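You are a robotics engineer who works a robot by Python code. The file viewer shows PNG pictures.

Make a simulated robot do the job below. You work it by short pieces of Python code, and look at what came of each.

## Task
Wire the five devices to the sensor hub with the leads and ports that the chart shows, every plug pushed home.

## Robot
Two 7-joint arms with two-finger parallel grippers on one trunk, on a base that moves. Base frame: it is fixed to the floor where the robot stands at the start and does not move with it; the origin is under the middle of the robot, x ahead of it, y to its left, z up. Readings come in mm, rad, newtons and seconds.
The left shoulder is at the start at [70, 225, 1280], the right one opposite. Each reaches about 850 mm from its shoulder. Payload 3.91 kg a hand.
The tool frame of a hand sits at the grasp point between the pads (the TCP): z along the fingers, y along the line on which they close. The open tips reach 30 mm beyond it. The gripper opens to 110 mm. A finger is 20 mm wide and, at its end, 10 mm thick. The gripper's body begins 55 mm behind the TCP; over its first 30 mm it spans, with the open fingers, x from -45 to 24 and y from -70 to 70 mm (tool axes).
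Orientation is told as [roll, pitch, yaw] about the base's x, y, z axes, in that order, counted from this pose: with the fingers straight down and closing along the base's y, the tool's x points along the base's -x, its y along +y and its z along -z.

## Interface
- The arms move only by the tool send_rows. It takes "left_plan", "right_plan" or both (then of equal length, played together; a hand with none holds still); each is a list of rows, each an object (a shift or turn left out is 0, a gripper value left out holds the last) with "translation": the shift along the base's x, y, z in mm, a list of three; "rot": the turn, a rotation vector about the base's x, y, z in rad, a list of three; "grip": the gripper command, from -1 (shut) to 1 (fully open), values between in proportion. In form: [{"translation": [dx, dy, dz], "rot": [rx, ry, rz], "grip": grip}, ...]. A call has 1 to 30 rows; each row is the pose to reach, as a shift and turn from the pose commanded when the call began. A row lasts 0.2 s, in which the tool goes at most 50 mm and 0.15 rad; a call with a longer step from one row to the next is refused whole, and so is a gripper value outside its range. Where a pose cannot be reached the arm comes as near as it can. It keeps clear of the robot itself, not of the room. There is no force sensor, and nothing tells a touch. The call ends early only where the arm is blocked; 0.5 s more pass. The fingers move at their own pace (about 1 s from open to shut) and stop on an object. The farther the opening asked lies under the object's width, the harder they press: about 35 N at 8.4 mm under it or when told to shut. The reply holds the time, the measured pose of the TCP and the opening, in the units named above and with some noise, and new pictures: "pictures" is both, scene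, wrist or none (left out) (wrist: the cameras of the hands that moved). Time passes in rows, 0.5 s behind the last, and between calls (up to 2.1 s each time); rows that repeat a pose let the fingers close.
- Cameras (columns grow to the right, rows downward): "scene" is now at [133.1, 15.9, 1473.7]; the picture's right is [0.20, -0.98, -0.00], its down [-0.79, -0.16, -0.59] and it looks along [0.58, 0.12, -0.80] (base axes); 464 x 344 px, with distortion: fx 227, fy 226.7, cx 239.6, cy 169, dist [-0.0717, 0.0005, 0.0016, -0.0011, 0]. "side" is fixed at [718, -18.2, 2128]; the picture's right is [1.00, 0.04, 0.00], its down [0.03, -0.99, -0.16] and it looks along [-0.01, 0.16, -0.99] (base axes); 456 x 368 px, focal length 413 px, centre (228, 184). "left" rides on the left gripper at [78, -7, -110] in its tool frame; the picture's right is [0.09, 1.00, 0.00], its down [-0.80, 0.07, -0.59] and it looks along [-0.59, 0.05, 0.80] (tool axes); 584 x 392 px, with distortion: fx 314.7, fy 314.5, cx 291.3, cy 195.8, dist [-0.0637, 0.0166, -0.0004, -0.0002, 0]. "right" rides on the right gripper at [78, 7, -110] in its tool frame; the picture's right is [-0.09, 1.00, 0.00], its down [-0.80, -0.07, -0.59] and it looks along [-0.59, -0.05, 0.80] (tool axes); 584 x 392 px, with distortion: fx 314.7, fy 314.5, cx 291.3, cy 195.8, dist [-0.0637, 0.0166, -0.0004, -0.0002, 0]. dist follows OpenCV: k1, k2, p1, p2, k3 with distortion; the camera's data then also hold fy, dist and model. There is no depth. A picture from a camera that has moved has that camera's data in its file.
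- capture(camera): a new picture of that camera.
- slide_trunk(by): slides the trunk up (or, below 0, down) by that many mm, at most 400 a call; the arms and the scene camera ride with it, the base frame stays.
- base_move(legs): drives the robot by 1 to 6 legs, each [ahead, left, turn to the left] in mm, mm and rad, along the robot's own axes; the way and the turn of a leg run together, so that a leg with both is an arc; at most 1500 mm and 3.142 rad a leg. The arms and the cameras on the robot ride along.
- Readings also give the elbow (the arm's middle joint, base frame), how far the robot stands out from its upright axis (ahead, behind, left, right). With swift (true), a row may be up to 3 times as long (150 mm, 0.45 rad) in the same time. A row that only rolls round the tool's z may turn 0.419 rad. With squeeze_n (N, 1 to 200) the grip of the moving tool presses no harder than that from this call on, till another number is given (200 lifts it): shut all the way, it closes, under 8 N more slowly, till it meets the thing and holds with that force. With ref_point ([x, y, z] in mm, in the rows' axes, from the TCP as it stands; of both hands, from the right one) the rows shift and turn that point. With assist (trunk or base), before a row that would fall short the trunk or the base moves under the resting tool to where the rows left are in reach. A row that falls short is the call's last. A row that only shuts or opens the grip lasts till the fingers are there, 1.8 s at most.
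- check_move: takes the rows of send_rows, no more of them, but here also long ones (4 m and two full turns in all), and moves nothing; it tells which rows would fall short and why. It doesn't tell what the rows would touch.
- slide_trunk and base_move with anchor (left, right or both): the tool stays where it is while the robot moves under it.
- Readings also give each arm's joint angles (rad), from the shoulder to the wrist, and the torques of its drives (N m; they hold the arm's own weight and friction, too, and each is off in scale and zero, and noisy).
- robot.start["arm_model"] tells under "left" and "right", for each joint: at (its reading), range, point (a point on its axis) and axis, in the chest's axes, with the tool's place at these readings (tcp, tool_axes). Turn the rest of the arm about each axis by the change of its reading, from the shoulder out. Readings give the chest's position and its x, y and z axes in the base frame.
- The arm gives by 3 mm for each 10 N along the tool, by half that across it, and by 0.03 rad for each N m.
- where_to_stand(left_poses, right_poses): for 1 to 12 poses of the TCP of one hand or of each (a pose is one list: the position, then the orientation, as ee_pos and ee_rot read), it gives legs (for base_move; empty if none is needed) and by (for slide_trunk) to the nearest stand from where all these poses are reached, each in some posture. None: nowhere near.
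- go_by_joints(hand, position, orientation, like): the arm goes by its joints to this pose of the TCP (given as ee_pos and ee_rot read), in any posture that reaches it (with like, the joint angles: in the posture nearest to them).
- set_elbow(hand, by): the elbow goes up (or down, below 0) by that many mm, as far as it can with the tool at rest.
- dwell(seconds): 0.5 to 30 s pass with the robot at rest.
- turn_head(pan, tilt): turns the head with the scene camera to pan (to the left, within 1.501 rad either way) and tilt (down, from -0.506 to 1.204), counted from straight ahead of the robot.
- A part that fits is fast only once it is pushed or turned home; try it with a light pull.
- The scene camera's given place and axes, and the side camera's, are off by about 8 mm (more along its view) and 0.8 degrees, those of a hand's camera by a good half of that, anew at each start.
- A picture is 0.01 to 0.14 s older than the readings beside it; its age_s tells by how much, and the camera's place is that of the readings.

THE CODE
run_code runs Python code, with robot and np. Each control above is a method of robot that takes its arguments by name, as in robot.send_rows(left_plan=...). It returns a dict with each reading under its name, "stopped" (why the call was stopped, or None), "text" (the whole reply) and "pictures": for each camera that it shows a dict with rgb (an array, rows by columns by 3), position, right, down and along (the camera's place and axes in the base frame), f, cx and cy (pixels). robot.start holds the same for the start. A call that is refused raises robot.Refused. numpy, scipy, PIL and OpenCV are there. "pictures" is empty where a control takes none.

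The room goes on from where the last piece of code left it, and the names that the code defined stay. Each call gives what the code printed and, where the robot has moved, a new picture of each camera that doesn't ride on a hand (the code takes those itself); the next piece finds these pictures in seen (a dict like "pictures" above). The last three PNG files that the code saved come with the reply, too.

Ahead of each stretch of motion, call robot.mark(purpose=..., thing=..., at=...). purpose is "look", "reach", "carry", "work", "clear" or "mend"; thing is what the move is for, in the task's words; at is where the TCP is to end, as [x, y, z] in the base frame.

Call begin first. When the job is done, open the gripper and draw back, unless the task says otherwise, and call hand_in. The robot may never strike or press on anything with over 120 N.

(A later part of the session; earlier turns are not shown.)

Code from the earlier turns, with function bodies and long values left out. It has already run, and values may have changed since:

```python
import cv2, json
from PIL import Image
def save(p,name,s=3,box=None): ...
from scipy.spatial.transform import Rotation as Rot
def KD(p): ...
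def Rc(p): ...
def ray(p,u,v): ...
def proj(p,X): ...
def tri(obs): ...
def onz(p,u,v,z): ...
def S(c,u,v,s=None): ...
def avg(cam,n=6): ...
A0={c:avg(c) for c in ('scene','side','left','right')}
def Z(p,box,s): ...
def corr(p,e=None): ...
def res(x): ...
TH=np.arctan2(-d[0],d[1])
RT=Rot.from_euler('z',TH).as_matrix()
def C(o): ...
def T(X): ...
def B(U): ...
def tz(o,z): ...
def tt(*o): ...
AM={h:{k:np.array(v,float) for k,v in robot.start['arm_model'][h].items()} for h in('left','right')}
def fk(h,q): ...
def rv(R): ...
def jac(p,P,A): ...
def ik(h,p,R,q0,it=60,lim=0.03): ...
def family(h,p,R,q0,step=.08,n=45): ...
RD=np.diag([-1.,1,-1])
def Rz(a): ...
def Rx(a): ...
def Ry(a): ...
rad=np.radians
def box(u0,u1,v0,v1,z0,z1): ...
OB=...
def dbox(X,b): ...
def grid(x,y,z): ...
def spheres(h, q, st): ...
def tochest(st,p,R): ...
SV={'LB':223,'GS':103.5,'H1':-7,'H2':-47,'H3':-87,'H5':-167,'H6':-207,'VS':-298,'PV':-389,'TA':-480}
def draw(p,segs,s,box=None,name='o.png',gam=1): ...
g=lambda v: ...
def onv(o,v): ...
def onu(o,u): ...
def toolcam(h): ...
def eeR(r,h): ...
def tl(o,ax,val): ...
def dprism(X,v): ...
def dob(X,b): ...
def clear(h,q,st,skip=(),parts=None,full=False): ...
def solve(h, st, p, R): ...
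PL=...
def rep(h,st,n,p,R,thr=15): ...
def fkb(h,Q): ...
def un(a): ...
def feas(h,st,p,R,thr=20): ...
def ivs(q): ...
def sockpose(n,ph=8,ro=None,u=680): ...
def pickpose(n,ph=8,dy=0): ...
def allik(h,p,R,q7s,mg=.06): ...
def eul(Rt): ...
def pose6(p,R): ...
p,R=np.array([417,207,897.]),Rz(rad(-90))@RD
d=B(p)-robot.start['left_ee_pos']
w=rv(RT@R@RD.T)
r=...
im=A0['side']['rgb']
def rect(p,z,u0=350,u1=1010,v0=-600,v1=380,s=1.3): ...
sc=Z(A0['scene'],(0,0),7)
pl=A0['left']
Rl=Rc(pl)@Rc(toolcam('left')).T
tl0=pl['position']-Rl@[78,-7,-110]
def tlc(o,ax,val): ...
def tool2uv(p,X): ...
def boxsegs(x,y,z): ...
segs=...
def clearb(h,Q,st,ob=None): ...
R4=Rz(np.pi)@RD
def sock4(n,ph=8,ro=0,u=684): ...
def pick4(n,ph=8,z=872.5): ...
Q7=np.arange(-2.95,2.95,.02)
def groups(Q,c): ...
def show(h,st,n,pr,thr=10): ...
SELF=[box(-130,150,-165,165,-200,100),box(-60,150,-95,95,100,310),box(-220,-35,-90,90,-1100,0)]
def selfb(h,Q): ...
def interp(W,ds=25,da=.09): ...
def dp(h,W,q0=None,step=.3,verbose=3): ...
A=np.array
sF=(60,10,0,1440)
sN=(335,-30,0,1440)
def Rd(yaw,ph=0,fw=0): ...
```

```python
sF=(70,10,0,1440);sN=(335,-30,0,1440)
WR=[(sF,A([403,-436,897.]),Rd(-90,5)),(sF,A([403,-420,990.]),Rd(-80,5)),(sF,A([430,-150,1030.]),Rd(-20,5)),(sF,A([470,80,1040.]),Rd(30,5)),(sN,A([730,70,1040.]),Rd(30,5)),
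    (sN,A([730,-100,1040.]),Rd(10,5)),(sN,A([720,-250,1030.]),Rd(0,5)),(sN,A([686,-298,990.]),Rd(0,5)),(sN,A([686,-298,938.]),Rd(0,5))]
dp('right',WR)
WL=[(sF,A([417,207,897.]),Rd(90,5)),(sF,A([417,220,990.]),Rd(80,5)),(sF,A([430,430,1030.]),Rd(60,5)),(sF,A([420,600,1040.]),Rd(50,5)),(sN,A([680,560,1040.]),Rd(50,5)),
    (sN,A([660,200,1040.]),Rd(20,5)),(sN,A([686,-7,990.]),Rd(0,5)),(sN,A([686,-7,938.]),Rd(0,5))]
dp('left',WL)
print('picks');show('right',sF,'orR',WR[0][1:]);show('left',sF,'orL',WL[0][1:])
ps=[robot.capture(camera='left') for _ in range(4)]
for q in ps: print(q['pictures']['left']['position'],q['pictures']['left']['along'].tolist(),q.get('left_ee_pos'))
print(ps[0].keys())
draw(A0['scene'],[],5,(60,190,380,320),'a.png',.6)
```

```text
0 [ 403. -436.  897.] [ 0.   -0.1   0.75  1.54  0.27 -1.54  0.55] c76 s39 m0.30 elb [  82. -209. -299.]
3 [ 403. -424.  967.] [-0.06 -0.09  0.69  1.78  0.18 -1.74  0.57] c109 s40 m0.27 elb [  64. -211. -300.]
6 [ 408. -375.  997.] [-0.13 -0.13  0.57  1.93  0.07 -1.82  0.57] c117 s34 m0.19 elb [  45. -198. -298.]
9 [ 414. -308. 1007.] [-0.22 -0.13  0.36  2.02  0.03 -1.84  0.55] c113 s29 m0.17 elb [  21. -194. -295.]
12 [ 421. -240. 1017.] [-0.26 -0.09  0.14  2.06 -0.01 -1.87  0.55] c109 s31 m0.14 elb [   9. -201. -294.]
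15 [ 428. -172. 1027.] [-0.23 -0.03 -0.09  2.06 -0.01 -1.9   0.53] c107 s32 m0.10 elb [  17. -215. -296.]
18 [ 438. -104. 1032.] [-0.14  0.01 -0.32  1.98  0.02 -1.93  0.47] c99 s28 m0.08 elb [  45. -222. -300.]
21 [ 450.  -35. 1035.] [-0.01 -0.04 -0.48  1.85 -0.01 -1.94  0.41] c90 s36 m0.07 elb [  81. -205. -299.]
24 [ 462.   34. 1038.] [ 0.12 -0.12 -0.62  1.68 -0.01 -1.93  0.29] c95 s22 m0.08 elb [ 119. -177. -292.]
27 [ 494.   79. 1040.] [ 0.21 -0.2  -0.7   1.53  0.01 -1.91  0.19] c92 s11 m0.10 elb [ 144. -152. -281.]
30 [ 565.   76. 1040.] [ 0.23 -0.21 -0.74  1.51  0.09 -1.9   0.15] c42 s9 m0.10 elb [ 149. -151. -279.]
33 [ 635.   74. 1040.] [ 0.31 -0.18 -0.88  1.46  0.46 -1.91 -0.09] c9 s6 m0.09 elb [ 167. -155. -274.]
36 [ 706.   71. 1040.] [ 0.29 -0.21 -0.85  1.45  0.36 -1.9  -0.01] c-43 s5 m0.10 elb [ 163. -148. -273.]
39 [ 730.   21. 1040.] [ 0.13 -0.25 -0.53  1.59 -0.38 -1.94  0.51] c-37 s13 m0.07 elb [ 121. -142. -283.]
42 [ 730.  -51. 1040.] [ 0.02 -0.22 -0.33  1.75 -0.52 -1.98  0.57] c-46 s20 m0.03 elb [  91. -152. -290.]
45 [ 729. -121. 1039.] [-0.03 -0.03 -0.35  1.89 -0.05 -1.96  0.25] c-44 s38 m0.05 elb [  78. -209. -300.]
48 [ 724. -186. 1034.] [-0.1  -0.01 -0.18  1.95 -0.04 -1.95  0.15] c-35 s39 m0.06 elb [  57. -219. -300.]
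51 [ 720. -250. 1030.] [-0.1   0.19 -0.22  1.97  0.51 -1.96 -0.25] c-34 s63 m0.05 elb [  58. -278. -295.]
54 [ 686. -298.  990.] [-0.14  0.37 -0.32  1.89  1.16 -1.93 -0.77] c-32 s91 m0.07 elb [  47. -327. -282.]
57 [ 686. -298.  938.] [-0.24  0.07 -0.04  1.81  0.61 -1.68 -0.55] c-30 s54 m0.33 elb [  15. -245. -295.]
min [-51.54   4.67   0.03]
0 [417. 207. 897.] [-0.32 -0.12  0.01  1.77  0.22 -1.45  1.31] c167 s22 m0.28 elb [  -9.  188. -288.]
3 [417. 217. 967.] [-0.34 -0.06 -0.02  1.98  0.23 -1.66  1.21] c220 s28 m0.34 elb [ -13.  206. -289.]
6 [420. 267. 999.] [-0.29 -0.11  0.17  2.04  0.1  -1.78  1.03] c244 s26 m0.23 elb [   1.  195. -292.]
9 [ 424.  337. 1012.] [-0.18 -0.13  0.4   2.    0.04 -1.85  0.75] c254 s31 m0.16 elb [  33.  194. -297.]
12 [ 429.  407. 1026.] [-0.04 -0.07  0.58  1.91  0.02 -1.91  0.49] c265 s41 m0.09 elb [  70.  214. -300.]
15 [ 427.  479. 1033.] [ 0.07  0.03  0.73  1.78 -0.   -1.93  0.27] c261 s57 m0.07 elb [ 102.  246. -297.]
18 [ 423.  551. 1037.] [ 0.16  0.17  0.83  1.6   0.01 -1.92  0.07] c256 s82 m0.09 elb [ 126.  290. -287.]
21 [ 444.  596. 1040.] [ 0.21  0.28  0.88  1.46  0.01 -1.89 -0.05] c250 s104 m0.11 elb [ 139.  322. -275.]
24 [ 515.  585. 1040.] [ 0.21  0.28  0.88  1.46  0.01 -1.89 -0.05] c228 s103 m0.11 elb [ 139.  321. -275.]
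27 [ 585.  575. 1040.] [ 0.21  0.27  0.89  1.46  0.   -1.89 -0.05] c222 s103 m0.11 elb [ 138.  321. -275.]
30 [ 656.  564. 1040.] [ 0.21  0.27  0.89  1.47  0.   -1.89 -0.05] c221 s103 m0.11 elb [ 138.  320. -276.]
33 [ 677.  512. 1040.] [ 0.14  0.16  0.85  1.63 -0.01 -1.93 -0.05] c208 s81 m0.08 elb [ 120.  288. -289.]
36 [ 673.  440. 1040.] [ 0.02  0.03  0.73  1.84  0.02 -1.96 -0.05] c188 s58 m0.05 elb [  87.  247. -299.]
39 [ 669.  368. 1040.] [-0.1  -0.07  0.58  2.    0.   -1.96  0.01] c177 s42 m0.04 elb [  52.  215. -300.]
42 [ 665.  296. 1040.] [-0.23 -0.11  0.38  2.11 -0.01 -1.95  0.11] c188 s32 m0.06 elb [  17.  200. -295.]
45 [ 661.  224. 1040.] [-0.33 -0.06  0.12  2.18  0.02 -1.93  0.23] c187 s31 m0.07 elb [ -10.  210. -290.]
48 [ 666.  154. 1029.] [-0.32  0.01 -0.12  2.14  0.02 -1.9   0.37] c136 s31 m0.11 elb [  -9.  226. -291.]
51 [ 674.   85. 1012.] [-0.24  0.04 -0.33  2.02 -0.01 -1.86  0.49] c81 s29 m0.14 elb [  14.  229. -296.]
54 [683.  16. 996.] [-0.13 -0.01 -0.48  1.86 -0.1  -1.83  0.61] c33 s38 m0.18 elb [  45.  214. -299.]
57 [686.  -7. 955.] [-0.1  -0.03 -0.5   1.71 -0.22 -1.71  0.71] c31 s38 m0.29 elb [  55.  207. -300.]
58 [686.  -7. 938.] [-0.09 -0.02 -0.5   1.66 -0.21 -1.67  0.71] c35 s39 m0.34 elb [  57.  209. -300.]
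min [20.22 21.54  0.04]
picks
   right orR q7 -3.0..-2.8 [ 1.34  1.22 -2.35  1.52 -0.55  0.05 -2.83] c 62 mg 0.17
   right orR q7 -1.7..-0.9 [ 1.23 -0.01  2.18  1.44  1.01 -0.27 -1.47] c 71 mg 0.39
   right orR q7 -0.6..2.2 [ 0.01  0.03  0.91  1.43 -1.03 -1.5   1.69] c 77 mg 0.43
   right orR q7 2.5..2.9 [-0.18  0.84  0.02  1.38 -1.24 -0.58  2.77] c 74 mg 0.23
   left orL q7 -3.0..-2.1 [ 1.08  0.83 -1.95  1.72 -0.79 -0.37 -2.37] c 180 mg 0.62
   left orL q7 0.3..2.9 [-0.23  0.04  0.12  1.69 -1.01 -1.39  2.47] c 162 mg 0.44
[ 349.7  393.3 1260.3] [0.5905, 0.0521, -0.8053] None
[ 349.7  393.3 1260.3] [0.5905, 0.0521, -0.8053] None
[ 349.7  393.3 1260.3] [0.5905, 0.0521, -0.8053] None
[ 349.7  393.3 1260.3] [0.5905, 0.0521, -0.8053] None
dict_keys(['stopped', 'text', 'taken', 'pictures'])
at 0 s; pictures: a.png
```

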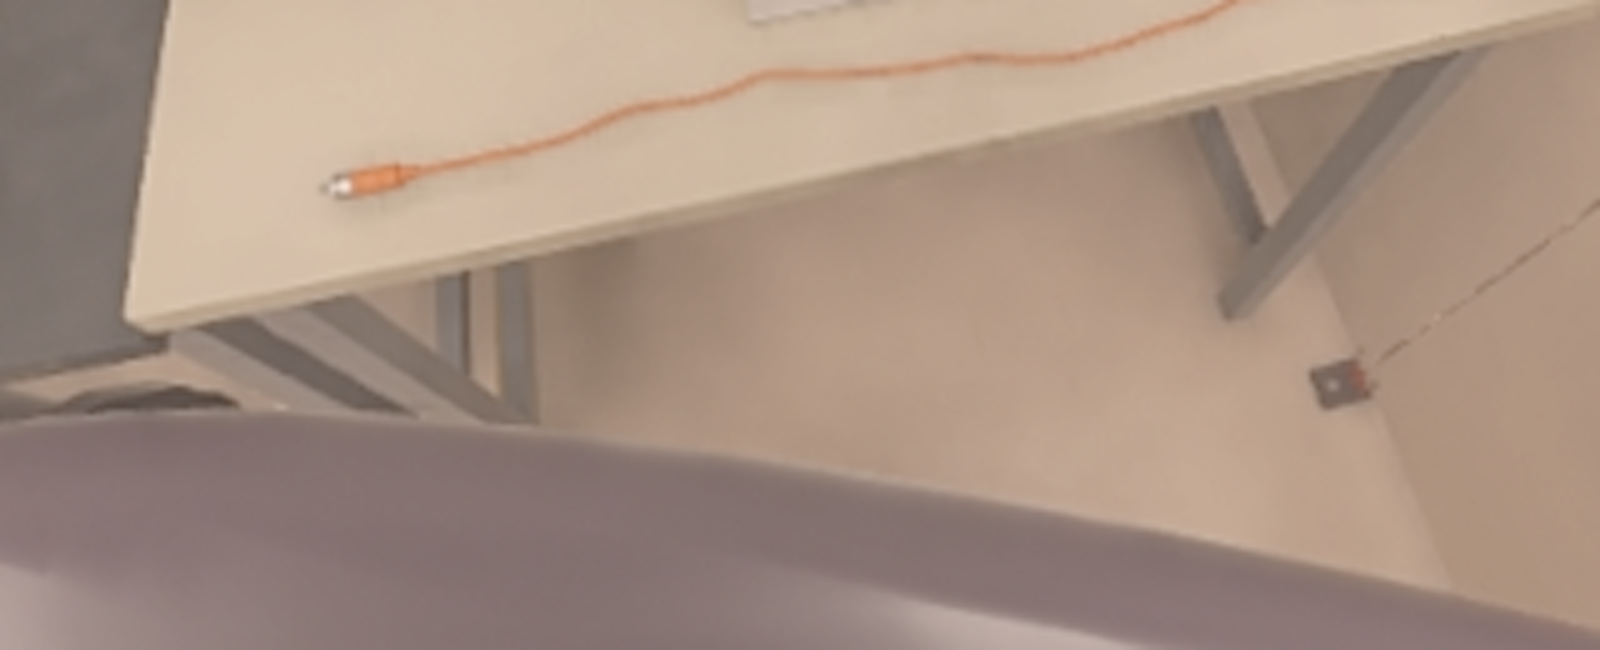

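```python
for sF in[(70,10,0,1440),(30,40,0,1440)]:
  for y0 in(-90,-75):
    print(sF,y0)
    WR=[(sF,A([403,-436,897.]),Rd(y0,5)),(sF,A([403,-430,930.]),Rd(y0+10,5)),(sF,A([410,-370,990.]),Rd(-30,5)),(sF,A([430,-150,1020.]),Rd(10,5)),(sF,A([450,80,1030.]),Rd(30,5)),(sN,A([730,70,1040.]),Rd(30,5)),
    (sN,A([730,-100,1040.]),Rd(10,5)),(sN,A([720,-250,1030.]),Rd(0,5)),(sN,A([686,-298,990.]),Rd(0,5)),(sN,A([686,-298,938.]),Rd(0,5))]
    dp('right',WR,q0=A([-.1,.9,-.1,1.4,-1.2,-.5,2.8]),verbose=6)
sF=(70,10,0,1440)
WL=[(sF,A([417,207,897.]),Rd(90,5)),(sF,A([417,210,930.]),Rd(80,5)),(sF,A([420,260,990.]),Rd(40,5)),(sF,A([430,430,1020.]),Rd(30,5)),(sF,A([420,600,1030.]),Rd(30,5)),(sN,A([680,560,1040.]),Rd(30,5)),
    (sN,A([660,200,1040.]),Rd(10,5)),(sN,A([686,-7,990.]),Rd(0,5)),(sN,A([686,-7,938.]),Rd(0,5))]
_=dp('left',WL,q0=A([-.2,.3,0,1.6,-1.3,-1.1,2.85]),verbose=4)
```

```text
(70, 10, 0, 1440) -90
0 [ 403. -436.  897.] [-0.16  0.92 -0.09  1.39 -1.19 -0.5   2.83] c76 s227 m0.17 elb [  56. -462. -184.]
6 [ 406. -406.  954.] [ 0.09  1.25 -0.57  1.65 -1.16 -0.28  2.73] c58 s271 m0.27 elb [  92. -506. -103.]
12 [ 410. -370.  990.] [ 1.05  1.35 -1.62  1.81 -1.09 -0.17  2.51] c51 s260 m0.37 elb [ 140. -513.  -43.]
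18 [ 423. -223. 1010.] [ 1.55  0.91 -2.16  1.97 -1.05 -0.16  2.63] c101 s185 m0.37 elb [ 263. -452.  -15.]
24 [ 436.  -81. 1023.] [ 1.55  0.42 -2.09  1.85 -1.11 -0.08  2.69] c97 s175 m0.31 elb [ 347. -332.  -14.]
30 [ 448.   57. 1029.] [ 1.56 -0.05 -2.06  1.52 -1.12  0.09  2.65] c114 s147 m0.35 elb [ 365. -193.  -11.]
36 [ 567.   76. 1034.] [ 1.51 -0.14 -2.    1.36 -1.19  0.1   2.57] c65 s139 m0.26 elb [ 359. -164.  -24.]
42 [ 707.   71. 1039.] [ 1.49 -0.19 -1.96  1.28 -1.24  0.1   2.53] c88 s136 m0.22 elb [ 356. -152.  -29.]
48 [ 730.  -51. 1040.] [ 1.54  0.21 -2.    1.65 -1.18  0.02  2.73] c75 s167 m0.27 elb [ 363. -270.  -15.]
54 [ 724. -186. 1034.] [ 1.57  0.64 -2.06  1.87 -1.13 -0.06  2.69] c70 s192 m0.31 elb [ 317. -391.  -10.]
60 [ 686. -298.  990.] [ 1.52  0.98 -2.19  1.92 -1.   -0.17  2.45] c34 s200 m0.37 elb [ 245. -465.  -20.]
63 [ 686. -298.  938.] [ 1.48  0.85 -2.34  1.79 -0.81 -0.15  2.45] c21 s205 m0.22 elb [ 273. -441.  -32.]
min [ 21.08 135.38   0.17]
(70, 10, 0, 1440) -75
0 [ 403. -436.  897.] [-0.12  0.95 -0.17  1.38 -1.19 -0.47  2.61] c73 s233 m0.28 elb [  65. -468. -177.]
6 [ 407. -396.  964.] [ 0.57  1.34 -1.15  1.71 -1.08 -0.19  2.61] c51 s273 m0.39 elb [ 119. -513.  -68.]
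12 [ 417. -297. 1000.] [ 1.41  1.17 -2.01  1.92 -1.07 -0.18  2.57] c70 s215 m0.39 elb [ 198. -494.  -30.]
18 [ 430. -150. 1020.] [ 1.54  0.66 -2.11  1.94 -1.1  -0.13  2.63] c100 s178 m0.37 elb [ 313. -396.  -16.]
24 [ 442.  -12. 1026.] [ 1.55  0.19 -2.06  1.71 -1.12 -0.01  2.69] c94 s166 m0.31 elb [ 364. -264.  -15.]
30 [ 497.   78. 1032.] [ 1.52 -0.12 -2.02  1.4  -1.17  0.1   2.59] c97 s141 m0.28 elb [ 361. -170.  -21.]
36 [ 637.   73. 1037.] [ 1.5  -0.16 -1.98  1.32 -1.22  0.1   2.55] c60 s138 m0.24 elb [ 358. -158.  -27.]
42 [ 730.   21. 1040.] [ 1.57 -0.05 -2.04  1.46 -1.14  0.13  2.67] c83 s146 m0.32 elb [ 365. -192.   -8.]
48 [ 729. -121. 1039.] [ 1.51  0.45 -1.97  1.78 -1.2  -0.05  2.73] c74 s187 m0.27 elb [ 343. -340.  -22.]
54 [ 720. -250. 1030.] [ 1.62  0.82 -2.16  1.91 -1.08 -0.06  2.61] c66 s204 m0.39 elb [ 283. -433.    1.]
60 [ 686. -298.  938.] [ 1.48  0.85 -2.34  1.79 -0.81 -0.15  2.45] c21 s205 m0.22 elb [ 273. -441.  -32.]
min [ 21.08 135.38   0.21]
(30, 40, 0, 1440) -90
0 [ 403. -436.  897.] [ 0.06  0.88 -0.15  1.16 -1.23 -0.51  2.71] c77 s219 m0.24 elb [  97. -454. -192.]
6 [ 406. -406.  954.] [ 0.53  1.24 -1.01  1.46 -1.13 -0.15  2.69] c90 s269 m0.31 elb [ 132. -504.  -91.]
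12 [ 410. -370.  990.] [ 1.31  1.27 -1.88  1.64 -1.07 -0.05  2.45] c88 s271 m0.40 elb [ 169. -506.  -34.]
18 [ 423. -223. 1010.] [ 1.58  0.91 -2.18  1.83 -1.04 -0.06  2.51] c101 s224 m0.39 elb [ 264. -451.   -8.]
24 [ 436.  -81. 1023.] [ 1.62  0.45 -2.16  1.76 -1.05  0.01  2.57] c97 s192 m0.40 elb [ 343. -341.    3.]
30 [ 448.   57. 1029.] [ 1.6   0.01 -2.12  1.47 -1.07  0.16  2.55] c114 s151 m0.39 elb [ 366. -210.   -0.]
36 [ 558.   76. 1034.] [ 1.53 -0.1  -2.03  1.34 -1.17  0.13  2.51] c68 s142 m0.29 elb [ 362. -177.  -19.]
42 [ 687.   72. 1038.] [ 1.51 -0.17 -1.99  1.29 -1.21  0.12  2.53] c78 s137 m0.23 elb [ 357. -155.  -24.]
48 [ 730.  -27. 1040.] [ 1.54  0.13 -2.    1.59 -1.17  0.04  2.71] c75 s160 m0.29 elb [ 366. -245.  -15.]
54 [ 726. -164. 1036.] [ 1.55  0.58 -2.04  1.84 -1.15 -0.06  2.71] c71 s189 m0.29 elb [ 327. -374.  -13.]
60 [ 697. -282. 1003.] [ 1.56  0.93 -2.19  1.92 -1.03 -0.14  2.51] c47 s201 m0.38 elb [ 259. -455.  -13.]
64 [ 686. -298.  938.] [ 1.48  0.85 -2.34  1.79 -0.81 -0.15  2.45] c21 s205 m0.22 elb [ 273. -441.  -32.]
min [ 21.08 135.38   0.21]
(30, 40, 0, 1440) -75
0 [ 403. -436.  897.] [ 0.11  0.91 -0.25  1.14 -1.23 -0.48  2.49] c73 s224 m0.23 elb [ 106. -459. -184.]
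6 [ 407. -396.  964.] [ 0.9   1.28 -1.46  1.52 -1.08 -0.08  2.55] c88 s271 m0.39 elb [ 151. -506.  -63.]
12 [ 417. -297. 1000.] [ 1.52  1.11 -2.13  1.76 -1.04 -0.06  2.49] c102 s251 m0.43 elb [ 215. -486.  -17.]
18 [ 430. -150. 1020.] [ 1.62  0.67 -2.18  1.83 -1.05 -0.03  2.51] c100 s203 m0.38 elb [ 311. -400.    1.]
24 [ 442.  -12. 1026.] [ 1.62  0.23 -2.15  1.64 -1.05  0.08  2.59] c94 s170 m0.41 elb [ 362. -276.    4.]
30 [ 493.   78. 1032.] [ 1.56 -0.07 -2.07  1.37 -1.13  0.15  2.51] c99 s145 m0.33 elb [ 364. -185.  -12.]
36 [ 622.   74. 1036.] [ 1.53 -0.14 -2.02  1.32 -1.18  0.14  2.53] c58 s140 m0.26 elb [ 360. -165.  -19.]
42 [ 730.   46. 1040.] [ 1.54 -0.12 -2.01  1.37 -1.18  0.13  2.61] c94 s141 m0.28 elb [ 361. -170.  -16.]
48 [ 730. -100. 1040.] [ 1.53  0.38 -1.99  1.74 -1.18 -0.03  2.75] c75 s183 m0.25 elb [ 351. -319.  -17.]
54 [ 721. -229. 1031.] [ 1.63  0.75 -2.16  1.9  -1.08 -0.05  2.65] c67 s200 m0.35 elb [ 297. -418.    3.]
60 [ 686. -298.  955.] [ 1.5   0.89 -2.31  1.84 -0.87 -0.16  2.45] c27 s205 m0.26 elb [ 264. -449.  -26.]
61 [ 686. -298.  938.] [ 1.48  0.85 -2.34  1.79 -0.81 -0.15  2.45] c21 s205 m0.22 elb [ 273. -441.  -32.]
min [ 21.08 135.38   0.21]
0 [417. 207. 897.] [-0.14  0.23 -0.03  1.64 -1.28 -1.24  2.91] c173 s88 m0.09 elb [  45.  294. -292.]
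4 [418. 222. 945.] [-0.24 -0.21  0.31  1.86 -0.86 -1.65  1.73] c196 s21 m0.19 elb [  16.  168. -291.]
8 [419. 248. 975.] [-0.29 -0.13  0.16  1.97 -0.13 -1.74  0.81] c224 s24 m0.27 elb [   2.  190. -291.]
12 [423. 309. 999.] [-0.21 -0.11  0.3   1.98 -0.04 -1.83  0.37] c243 s31 m0.18 elb [  22.  198. -296.]
16 [ 429.  406. 1016.] [-0.07 -0.04  0.53  1.89  0.   -1.9   0.01] c257 s46 m0.11 elb [  64.  223. -300.]
20 [ 426.  503. 1024.] [ 0.07  0.09  0.73  1.71 -0.   -1.9  -0.21] c261 s68 m0.10 elb [ 103.  265. -295.]
24 [ 420.  600. 1030.] [ 0.19  0.28  0.86  1.44  0.   -1.86 -0.37] c262 s105 m0.15 elb [ 135.  323. -276.]
28 [ 515.  585. 1034.] [ 0.19  0.28  0.86  1.45 -0.   -1.87 -0.37] c228 s105 m0.14 elb [ 134.  322. -276.]
32 [ 609.  571. 1037.] [ 0.19  0.28  0.87  1.47 -0.   -1.88 -0.37] c221 s105 m0.12 elb [ 134.  322. -276.]
36 [ 679.  536. 1040.] [ 0.15  0.22  0.84  1.56  0.   -1.91 -0.37] c214 s94 m0.10 elb [ 124.  306. -283.]
40 [ 673.  440. 1040.] [ 0.    0.04  0.71  1.84  0.01 -1.96 -0.31] c193 s60 m0.05 elb [  83.  250. -299.]
44 [ 668.  344. 1040.] [-0.15 -0.08  0.5   2.04 -0.02 -1.96 -0.17] c182 s39 m0.05 elb [  38.  212. -299.]
48 [ 663.  248. 1040.] [-0.3  -0.06  0.19  2.16  0.01 -1.94  0.01] c198 s33 m0.07 elb [  -4.  211. -292.]
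52 [ 666.  154. 1029.] [-0.32  0.02 -0.13  2.14  0.02 -1.9   0.25] c135 s32 m0.10 elb [  -8.  230. -291.]
56 [ 677.   62. 1007.] [-0.2   0.03 -0.38  1.97 -0.06 -1.85  0.49] c64 s31 m0.15 elb [  24.  225. -297.]
60 [686.  -7. 973.] [-0.1  -0.04 -0.5   1.75 -0.19 -1.76  0.69] c25 s37 m0.24 elb [  55.  205. -299.]
62 [686.  -7. 938.] [-0.09 -0.02 -0.5   1.66 -0.21 -1.67  0.71] c35 s39 m0.34 elb [  57.  209. -300.]
min [20.22 19.56  0.05]
at 0 s; pictures: none, as the robot has not moved
```

```python
HANDP=np.vstack([grid([-25,0,25],np.linspace(-58,58,7),[-55,-85,-110]),grid([-45],[-22,0,22],[-55,-85])])
FING=grid([-10,10],[-1,1],[30,0,-30])
def handpts(h,p,R,w=30):
    F=FING*[1,w/2+14,1];s=7 if h=='right' else -7
    return np.vstack([HANDP,grid([66,100],[s-14,s+14],[-104,-142]),grid([0],[-w/2-16,w/2+16],[-50,-65]),F])@R.T+p
def handclear(h,p,R,w=30,skip=('table',)):
    X=handpts(h,p,R,w);X=np.vstack([X,(X[:-1]+X[1:])/2]);o=[(round(float(dob(X,b).min())),k) for k,b in OB.items() if k not in skip]
    return min(o)
def world(h,q,st):
    p,R,P,A_=fk(h,q);Rs=Rz(st[2]);o=np.array([st[0],st[1],st[3]])+Rs@[4.6,0,0];return Rs@p+o,Rs@R,P@Rs.T+o
def jpath(h,q0,q1,st,n=11,w=110):
    for t in np.linspace(0,1,n):
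        q=q0+t*(q1-q0);p,R,P=world(h,q,st);print('%.1f'%t,p.round(),'arm %.0f self %.0f'%(clearb(h,q[None],st)[0],selfb(h,q[None])[0]),handclear(h,p,R,w,()),'elb',P[3].round())
def near(h,st,p,R,q):
    Q=allik(h,*tochest(st,p,R),Q7);return Q[((Q-q)**2).sum(1).argmin()]
def Rm4(yaw,ph=8): return Rz(rad(yaw))@Ry(rad(ph))@R4     # pin on the camera's side; yaw: pin direction from +u
sF=(30,40,0,1440)
pR,RR_=A([400,-420,965.]),Rd(-70,4)
qR=near('right',sF,pR,RR_,A([.4,1.15,-.8,1.4,-1.15,-.25,2.75]));print(qR);jpath('right',AM['right']['at'],qR,sF)
pL,RL_=A([417,215,985.]),Rm4(90,8)
show('left',sF,'pre',(pL,RL_))
qL=near('left',sF,pL,RL_,A([1.3,.8,-2,1.7,-1,-.1,.9]));print(qL);jpath('left',AM['left']['at'],qL,sF)
```

```text
[ 0.37  1.28 -0.82  1.49 -1.15 -0.17  2.83]
0.0 [ 437. -364. 1284.] arm 149 self 218 (164, 'chart') elb [ 155. -405. 1638.]
0.1 [ 441. -397. 1271.] arm 128 self 241 (144, 'chart') elb [ 141. -426. 1615.]
0.2 [ 440. -427. 1251.] arm 110 self 253 (126, 'chart') elb [ 129. -444. 1590.]
0.3 [ 437. -452. 1225.] arm 95 self 265 (108, 'chart') elb [ 121. -459. 1562.]
0.4 [ 431. -470. 1193.] arm 83 self 276 (91, 'chart') elb [ 115. -471. 1533.]
0.5 [ 425. -480. 1157.] arm 75 self 284 (74, 'chart') elb [ 113. -479. 1502.]
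0.6 [ 418. -482. 1118.] arm 70 self 289 (56, 'chart') elb [ 114. -484. 1470.]
0.7 [ 412. -477. 1078.] arm 69 self 290 (39, 'chart') elb [ 118. -485. 1439.]
0.8 [ 407. -464. 1039.] arm 71 self 288 (20, 'chart') elb [ 126. -483. 1408.]
0.9 [ 404. -445. 1001.] arm 77 self 282 (2, 'chart') elb [ 137. -477. 1379.]
1.0 [ 402. -420.  966.] arm 86 self 273 (4, 'chart') elb [ 150. -468. 1352.]
   left pre q7 -2.5..-1.0 [-0.21 -0.1  -0.05  1.91  0.21 -1.71 -1.75] c 234 mg 0.30
   left pre q7 0.7..1.1 [ 1.39  0.83 -2.03  1.86 -0.91 -0.2   0.95] c 257 mg 0.54
[ 1.34  0.85 -1.97  1.85 -0.94 -0.22  0.93]
0.0 [ 456.  439. 1312.] arm 503 self 236 (414, 'LB') elb [ 171.  511. 1597.]
0.1 [ 438.  482. 1279.] arm 527 self 260 (392, 'table') elb [ 140.  534. 1569.]
0.2 [ 423.  500. 1234.] arm 541 self 275 (355, 'table') elb [ 119.  550. 1534.]
0.3 [ 413.  493. 1183.] arm 493 self 286 (308, 'table') elb [ 110.  561. 1493.]
0.4 [ 411.  464. 1133.] arm 437 self 287 (257, 'table') elb [ 114.  565. 1453.]
0.5 [ 413.  417. 1089.] arm 381 self 265 (212, 'table') elb [ 130.  563. 1416.]
0.6 [ 417.  361. 1054.] arm 333 self 245 (151, 'table') elb [ 157.  555. 1387.]
0.7 [ 419.  305. 1029.] arm 300 self 229 (116, 'table') elb [ 191.  542. 1368.]
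0.8 [ 418.  257. 1011.] arm 283 self 220 (102, 'table') elb [ 230.  524. 1361.]
0.9 [416. 225. 997.] arm 274 self 204 (94, 'table') elb [ 269.  502. 1367.]
1.0 [418. 215. 986.] arm 257 self 193 (90, 'table') elb [ 306.  477. 1385.]
at 0 s; pictures: none, as the robot has not moved
```

```python
def nomcam(h):
    s=1 if h=='left' else -1;az=np.arctan2(7,78);sn=.5930;cs=np.sqrt(1-sn*sn)
    al=A([-sn*np.cos(az),s*sn*np.sin(az),cs]);ri=A([s*np.sin(az),np.cos(az),0]);return np.c_[ri,np.cross(al,ri),al],A([78,-7*s,-110.])
def hpose(p):   # tool pose (table frame) from a hand picture's camera data
    Rn,tn=nomcam(p['cam']);R=Rc(p)@Rn.T;return T(p['position']-R@tn),RT.T@R
PIC={}
def cap(cam,name=None,n=3):
    p=avg(cam,n);p['cam']=cam
    if name: PIC[name]=p
    return p
ST=dict(r=robot.start);CMD={};GRIP={'left':1.,'right':1.}
def stance(r=None):
    r=r or ST['r'];x,y,hd=r['robot x, y, heading'];U=T([x,y,0]);return (U[0],U[1],hd-TH,r['chest position'][2])
def joints(h): return A(ST['r'][h+'_joint angles'])
def sync():
    for h in('left','right'): CMD[h]=hpose(cap(h,n=1))
def ypr(R): return np.degrees(rv(R@RD.T))
def status(hs=('left','right')):
    r=ST['r'];st=stance();print('t',r['clock'],'stop',r['stopped'],'stance',A(st)*[1,1,57.3,1])
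    for h in hs:
        q=joints(h);p=T(r[h+'_ee_pos']);print(' ',h,p,'cmd',CMD[h][0] if h in CMD else None,'w',r[h+'_gripper_width'],'q',q,'arm clr %.0f'%clearb(h,q[None],st)[0],'elb',T(r[h+'_elbow']).round())
def mark(purpose,thing,p): robot.mark(purpose=purpose,thing=thing,at=[float(round(a,1)) for a in B(p)])
def legto(st):
    s=stance();d=Rz(-s[2])@A([st[0]-s[0],st[1]-s[1],0]);th=st[2]-s[2]
    d=Rz(-th/2)@d/np.sinc(th/2/np.pi);return [float(d[0]),float(d[1]),float(th)]
mark('reach','orange lead, right plug',[403,-436,897])
ST['r']=robot.slide_trunk(by=160);print(ST['r']['text'])
leg=legto(sF);print(leg)
ST['r']=robot.base_move(legs=[leg]);print(ST['r']['text']);sync();status()
```

```text
clock: 2.5
left_ee_pos: [428.6, 399.7, 1307.7]
left_ee_rot: [0.0, 0.002, -0.001]
left_gripper_width: 110.3
left_joint angles: [-0.318, 2.154, 0.372, 1.847, -1.4, 0.525, 2.094]
left_joint torques: [9.39, 9.83, 4.47, -4.69, -0.08, 0.01, 0.05]
left_elbow: [139.7, 472.7, 1598.5]
right_ee_pos: [410.6, -404.0, 1281.1]
right_ee_rot: [0.001, 0.002, 0.0]
right_gripper_width: 110.2
right_joint angles: [-0.176, 2.316, 0.033, 1.972, -1.068, 0.59, 2.21]
right_joint torques: [10.05, 9.38, 6.1, -4.48, -0.08, 0.07, -0.05]
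right_elbow: [128.0, -445.1, 1636.7]
trunk travel left (down, up): [-935.0, 5.0]
robot x, y, heading: [0.0, -0.8, -0.001]
stands out: [480.0, 265.0, 551.0, 522.0]
chest position: [4.6, -0.3, 1439.5]
chest axes: [[1.0, 0.0, -0.0034], [0.0, 1.0, 0.0], [0.0034, 0.0, 1.0]]
head pan, tilt: [0.199, 0.93]
[21.27974531302555, 46.52384244409666, 0.4220796155780701]
clock: 4.8
left_ee_pos: [243.4, 588.5, 1308.9]
left_ee_rot: [-0.002, 0.001, 0.415]
left_gripper_width: 110.3
left_joint angles: [-0.318, 2.154, 0.372, 1.845, -1.401, 0.525, 2.094]
left_joint torques: [9.7, 9.5, 4.48, -4.18, -0.09, 0.06, 0.06]
left_elbow: [-49.2, 540.0, 1596.8]
right_ee_pos: [548.6, -155.2, 1282.1]
right_ee_rot: [0.0, 0.002, 0.416]
right_gripper_width: 110.2
right_joint angles: [-0.175, 2.318, 0.033, 1.972, -1.068, 0.59, 2.21]
right_joint torques: [10.11, 8.72, 5.92, -4.58, -0.09, -0.03, -0.03]
right_elbow: [306.8, -308.2, 1639.4]
trunk travel left (down, up): [-935.0, 5.0]
robot x, y, heading: [8.9, 49.3, 0.415]
stands out: [480.0, 265.0, 552.0, 521.0]
chest position: [15.3, 52.1, 1439.6]
chest axes: [[0.9156, 0.402, -0.0034], [-0.402, 0.9156, -0.0008], [0.0028, 0.0021, 1.0]]
head pan, tilt: [0.199, 0.93]
t 4.8 stop None stance [  28.27   41.36   -0.35 1439.6 ]
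  left [ 462.69  437.6  1308.9 ] cmd [ 461.95  439.31 1308.98] w 110.3 q [-0.32  2.15  0.37  1.84 -1.4   0.53  2.09] arm clr 503 elb [ 176.  513. 1597.]
  right [ 437.24 -365.88 1282.1 ] cmd [ 438.83 -365.09 1282.81] w 110.2 q [-0.17  2.32  0.03  1.97 -1.07  0.59  2.21] arm clr 150 elb [ 154. -407. 1639.]
at 5 s; pictures: scene, side
```

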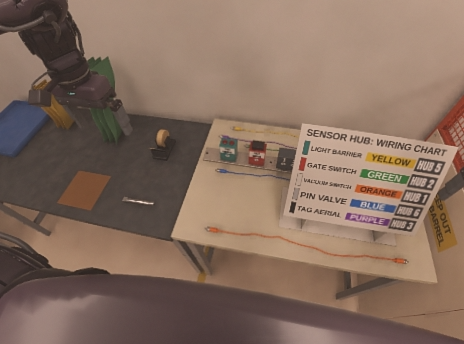

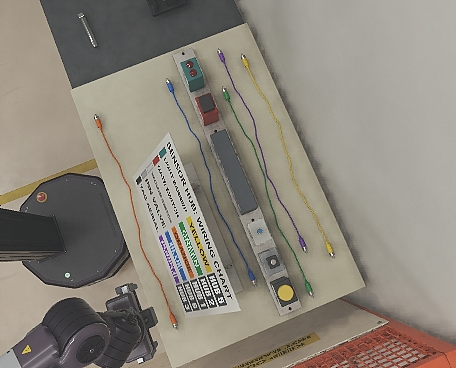

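```python
for c in('left','right','scene'): cap(c,c[0].upper()+'1')
PIC['L0']=A0['left'];PIC['R0']=A0['right'];PIC['S0']=A0['scene'];PIC['T0']=A0['side']
save(PIC['L1'],'a.png',2);save(PIC['R1'],'b.png',2);save(PIC['S1'],'c.png',3)
s1=Z(PIC['S1'],(0,0),1)
for n,a in dict(benchFR=(172,238),benchBR=(212,124),tape=(160,158),folder=(112,140),folder2=(125,137)).items(): print(n,tz(s1(*a),800),tz(s1(*a),840))
```

```text
benchFR [379.22 364.84 800.  ] [368.49 350.17 840.  ]
benchBR [1008.38  377.66  800.  ] [967.89 362.38 840.  ]
tape [736.13 562.15 800.  ] [708.52 538.15 840.  ]
folder [801.54 861.52 800.  ] [770.84 823.37 840.  ]
folder2 [833.53 802.34 800.  ] [801.32 766.98 840.  ]
at 5 s; pictures: a.png, b.png, c.png
```

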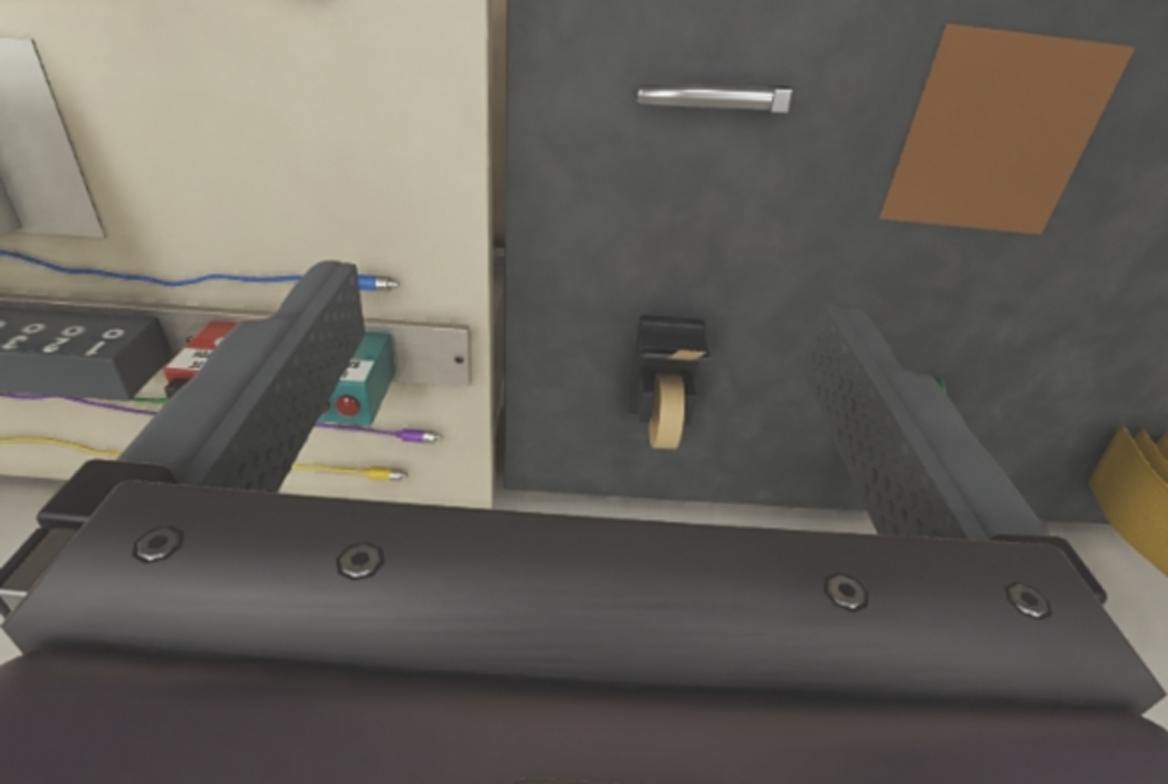

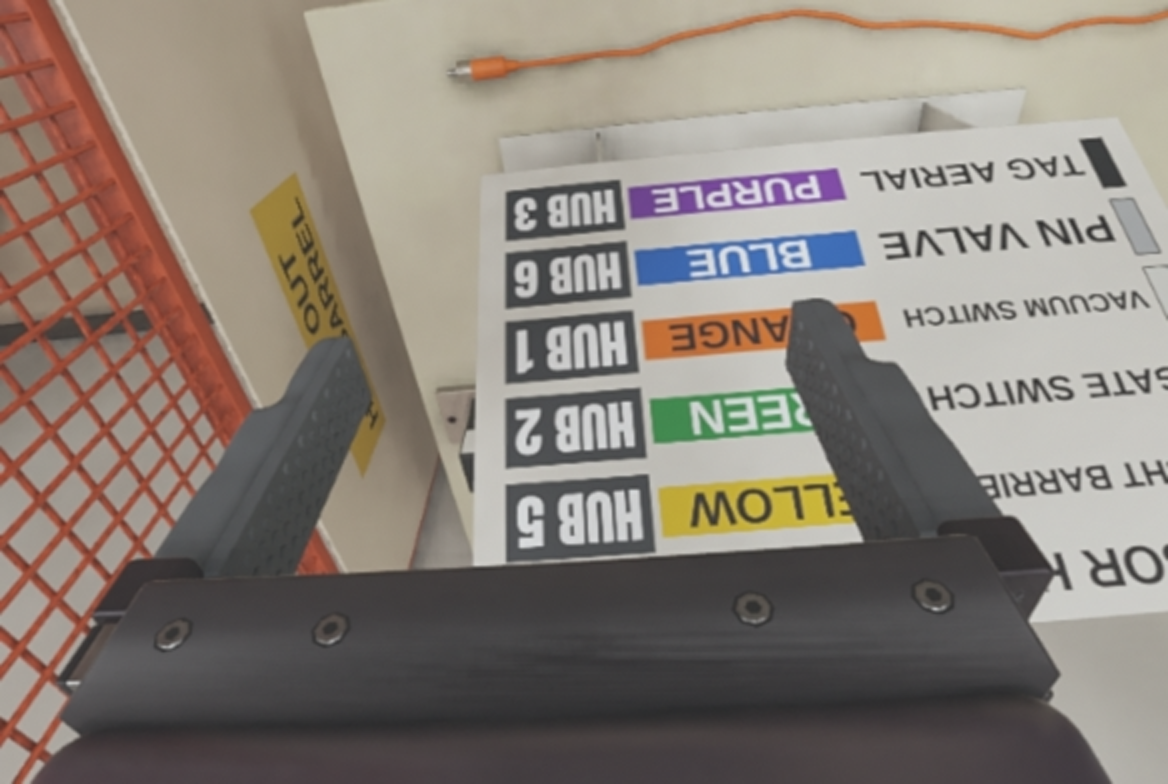

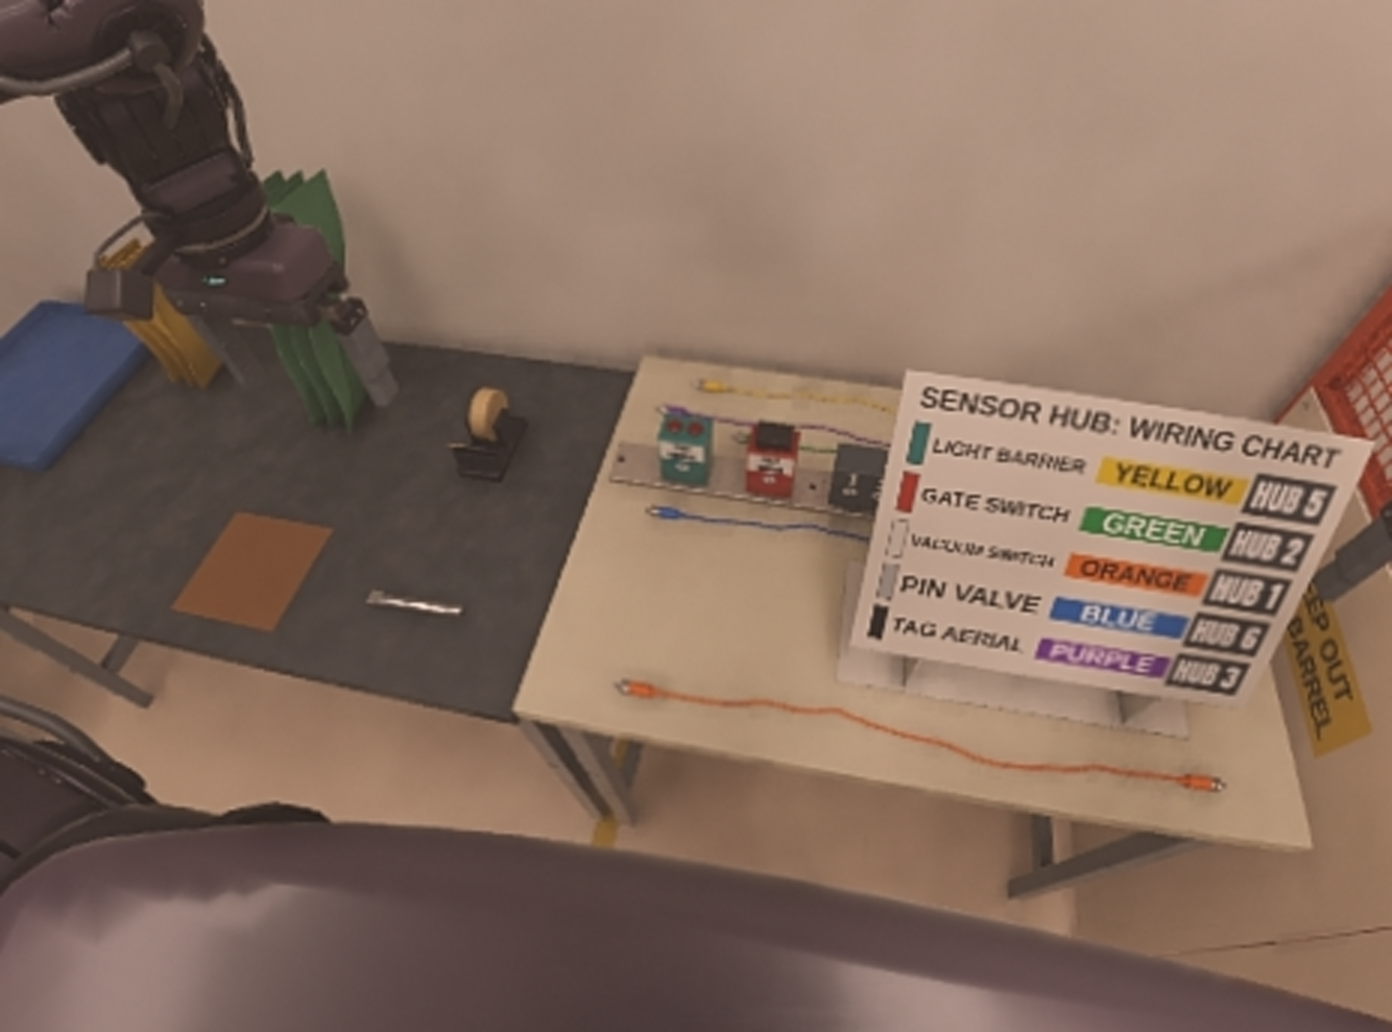

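```python
OB['folders']=box(760,1000,770,1100,800,1160);OB['tape']=box(710,880,520,600,800,930)
def gbj(h,p,R,like):
    ST['r']=robot.go_by_joints(hand=h,position=[float(a) for a in B(p)],orientation=[float(a) for a in eul(R)],like=[float(a) for a in like])
    sync();status([h])
sF=stance()
pL,RL_=A([417,212,990.]),Rm4(90,8)
qL=near('left',sF,pL,RL_,A([1.3,.8,-2,1.7,-1,-.1,.9]));print(qL)
mark('reach','orange lead, left plug',[417,210,896])
gbj('left',pL,RL_,qL);print(ST['r']['text'])
save(cap('left','L2'),'a.png',2)
```

```text
[ 1.35  0.84 -1.97  1.86 -0.95 -0.21  0.95]
t 9.8 stop None stance [  28.27   41.36   -0.35 1440.7 ]
  left [415.79 213.5  991.  ] cmd [416.41 213.36 992.9 ] w 110.3 q [ 1.34  0.87 -1.95  1.89 -0.96 -0.23  0.94] arm clr 261 elb [ 308.  478. 1383.]
clock: 9.8
left_ee_pos: [292.2, 364.8, 991.0]
left_ee_rot: [-0.005, -0.141, -1.151]
left_gripper_width: 110.3
left_joint angles: [1.34, 0.867, -1.953, 1.887, -0.956, -0.225, 0.944]
left_joint torques: [11.28, 1.1, 4.28, 2.2, 0.16, 0.06, 0.09]
left_elbow: [85.8, 562.1, 1382.7]
right_ee_pos: [549.8, -156.5, 1281.3]
right_ee_rot: [0.001, 0.002, 0.413]
right_gripper_width: 110.2
right_joint angles: [-0.173, 2.316, 0.031, 1.974, -1.068, 0.588, 2.21]
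right_joint torques: [9.78, 8.79, 6.11, -4.99, 0.02, 0.01, -0.03]
right_elbow: [302.5, -307.9, 1638.2]
trunk travel left (down, up): [-935.0, 5.0]
robot x, y, heading: [8.9, 49.3, 0.415]
stands out: [463.0, 265.0, 516.0, 523.0]
chest position: [15.1, 51.1, 1440.7]
chest axes: [[0.9157, 0.4019, -0.0034], [-0.4019, 0.9157, 0.0006], [0.0034, 0.0009, 1.0]]
head pan, tilt: [0.199, 0.93]
at 10 s; pictures: scene, side, a.png
```

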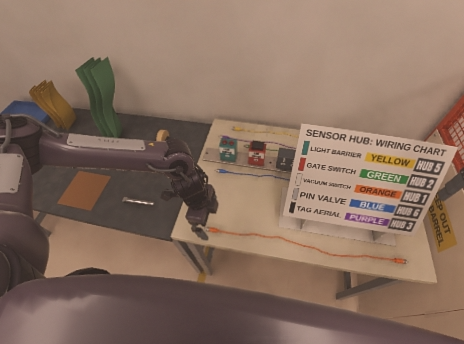

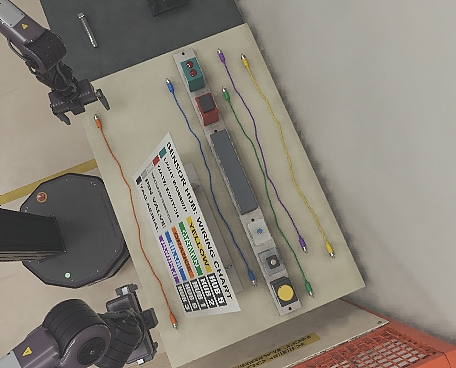

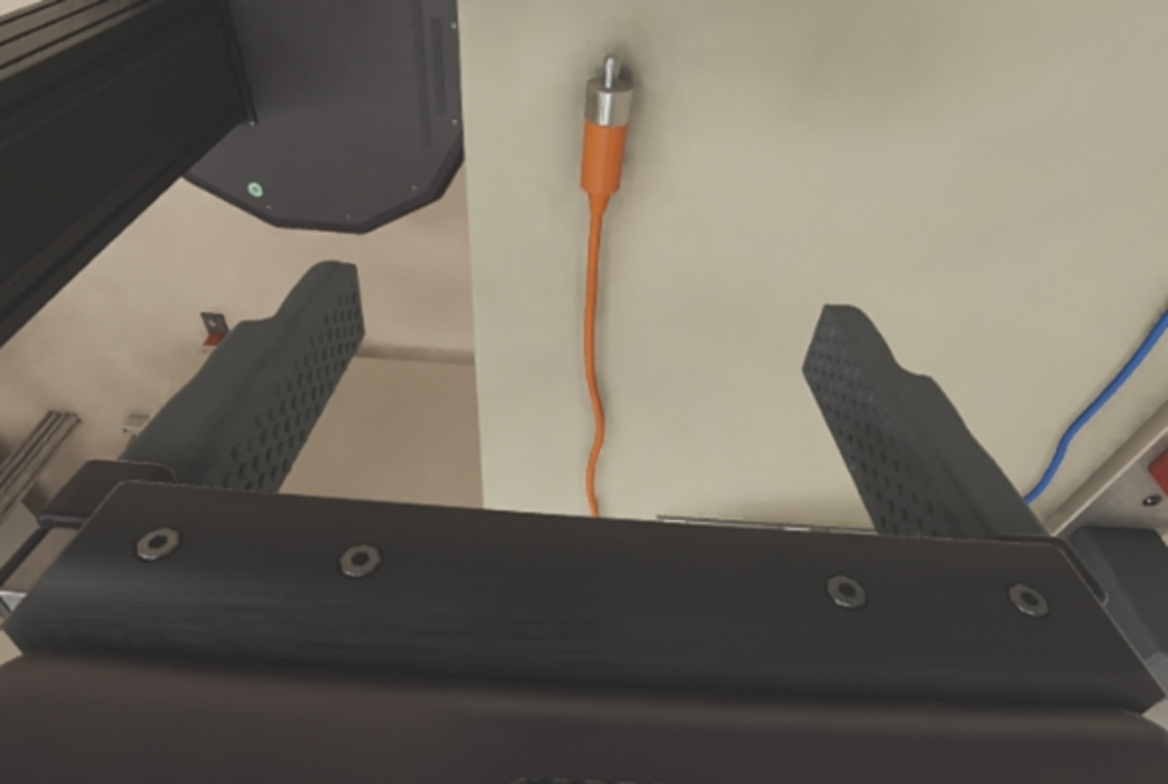

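```python
sF=stance()
pR,RR_=A([368,-415,1000.]),Rd(-52,4)
qR=near('right',sF,pR,RR_,A([.5,1.3,-1.0,1.5,-1.15,-.2,2.65]));print(qR);jpath('right',joints('right'),qR,sF)
```

```text
[ 0.38  1.43 -0.86  1.68 -1.14 -0.12  2.63]
0.0 [ 433. -365. 1284.] arm 149 self 218 (167, 'chart') elb [ 150. -405. 1639.]
0.1 [ 431. -396. 1270.] arm 131 self 237 (154, 'chart') elb [ 137. -423. 1620.]
0.2 [ 425. -421. 1250.] arm 115 self 250 (141, 'chart') elb [ 125. -439. 1599.]
0.3 [ 418. -442. 1226.] arm 101 self 260 (122, 'fence') elb [ 116. -453. 1575.]
0.4 [ 410. -456. 1197.] arm 90 self 270 (109, 'fence') elb [ 109. -464. 1550.]
0.5 [ 401. -464. 1166.] arm 81 self 279 (102, 'fence') elb [ 105. -473. 1524.]
0.6 [ 393. -466. 1132.] arm 75 self 285 (91, 'chart') elb [ 104. -479. 1497.]
0.7 [ 385. -461. 1098.] arm 71 self 289 (78, 'chart') elb [ 106. -483. 1470.]
0.8 [ 379. -450. 1064.] arm 69 self 290 (64, 'chart') elb [ 111. -485. 1443.]
0.9 [ 373. -435. 1031.] arm 71 self 289 (51, 'chart') elb [ 119. -483. 1417.]
1.0 [ 369. -415. 1001.] arm 75 self 285 (43, 'chart') elb [ 129. -479. 1393.]
at 10 s; pictures: none, as the robot has not moved
```

```python
mark('reach','orange lead, right plug',[403,-436,896])
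gbj('right',pR,RR_,qR);print(ST['r']['right_ee_pos'],ST['r']['right_ee_rot'],eul(CMD['right'][1]),eul(RR_))
save(cap('right','R2'),'a.png',2)
p=cap('left','L2b');print(hpose(p)[0],hpose(PIC['L2'])[0]);save(p,'b.png',8,(260,15,350,125))
```

```text
t 12.8 stop None stance [  28.27   41.36   -0.35 1437.6 ]
  right [ 366.56 -416.29  999.8 ] cmd [ 369.15 -416.15  999.99] w 110.2 q [ 0.34  1.45 -0.83  1.72 -1.13 -0.12  2.64] arm clr 73 elb [ 129. -481. 1394.]
[504.7, -230.1, 999.8] [0.005, 0.071, -0.487] [ 0.    0.07 -0.49] [ 0.    0.07 -0.49]
[416.73 212.13 991.97] [416.41 213.36 992.9 ]
at 13 s; pictures: scene, side, a.png, b.png
```

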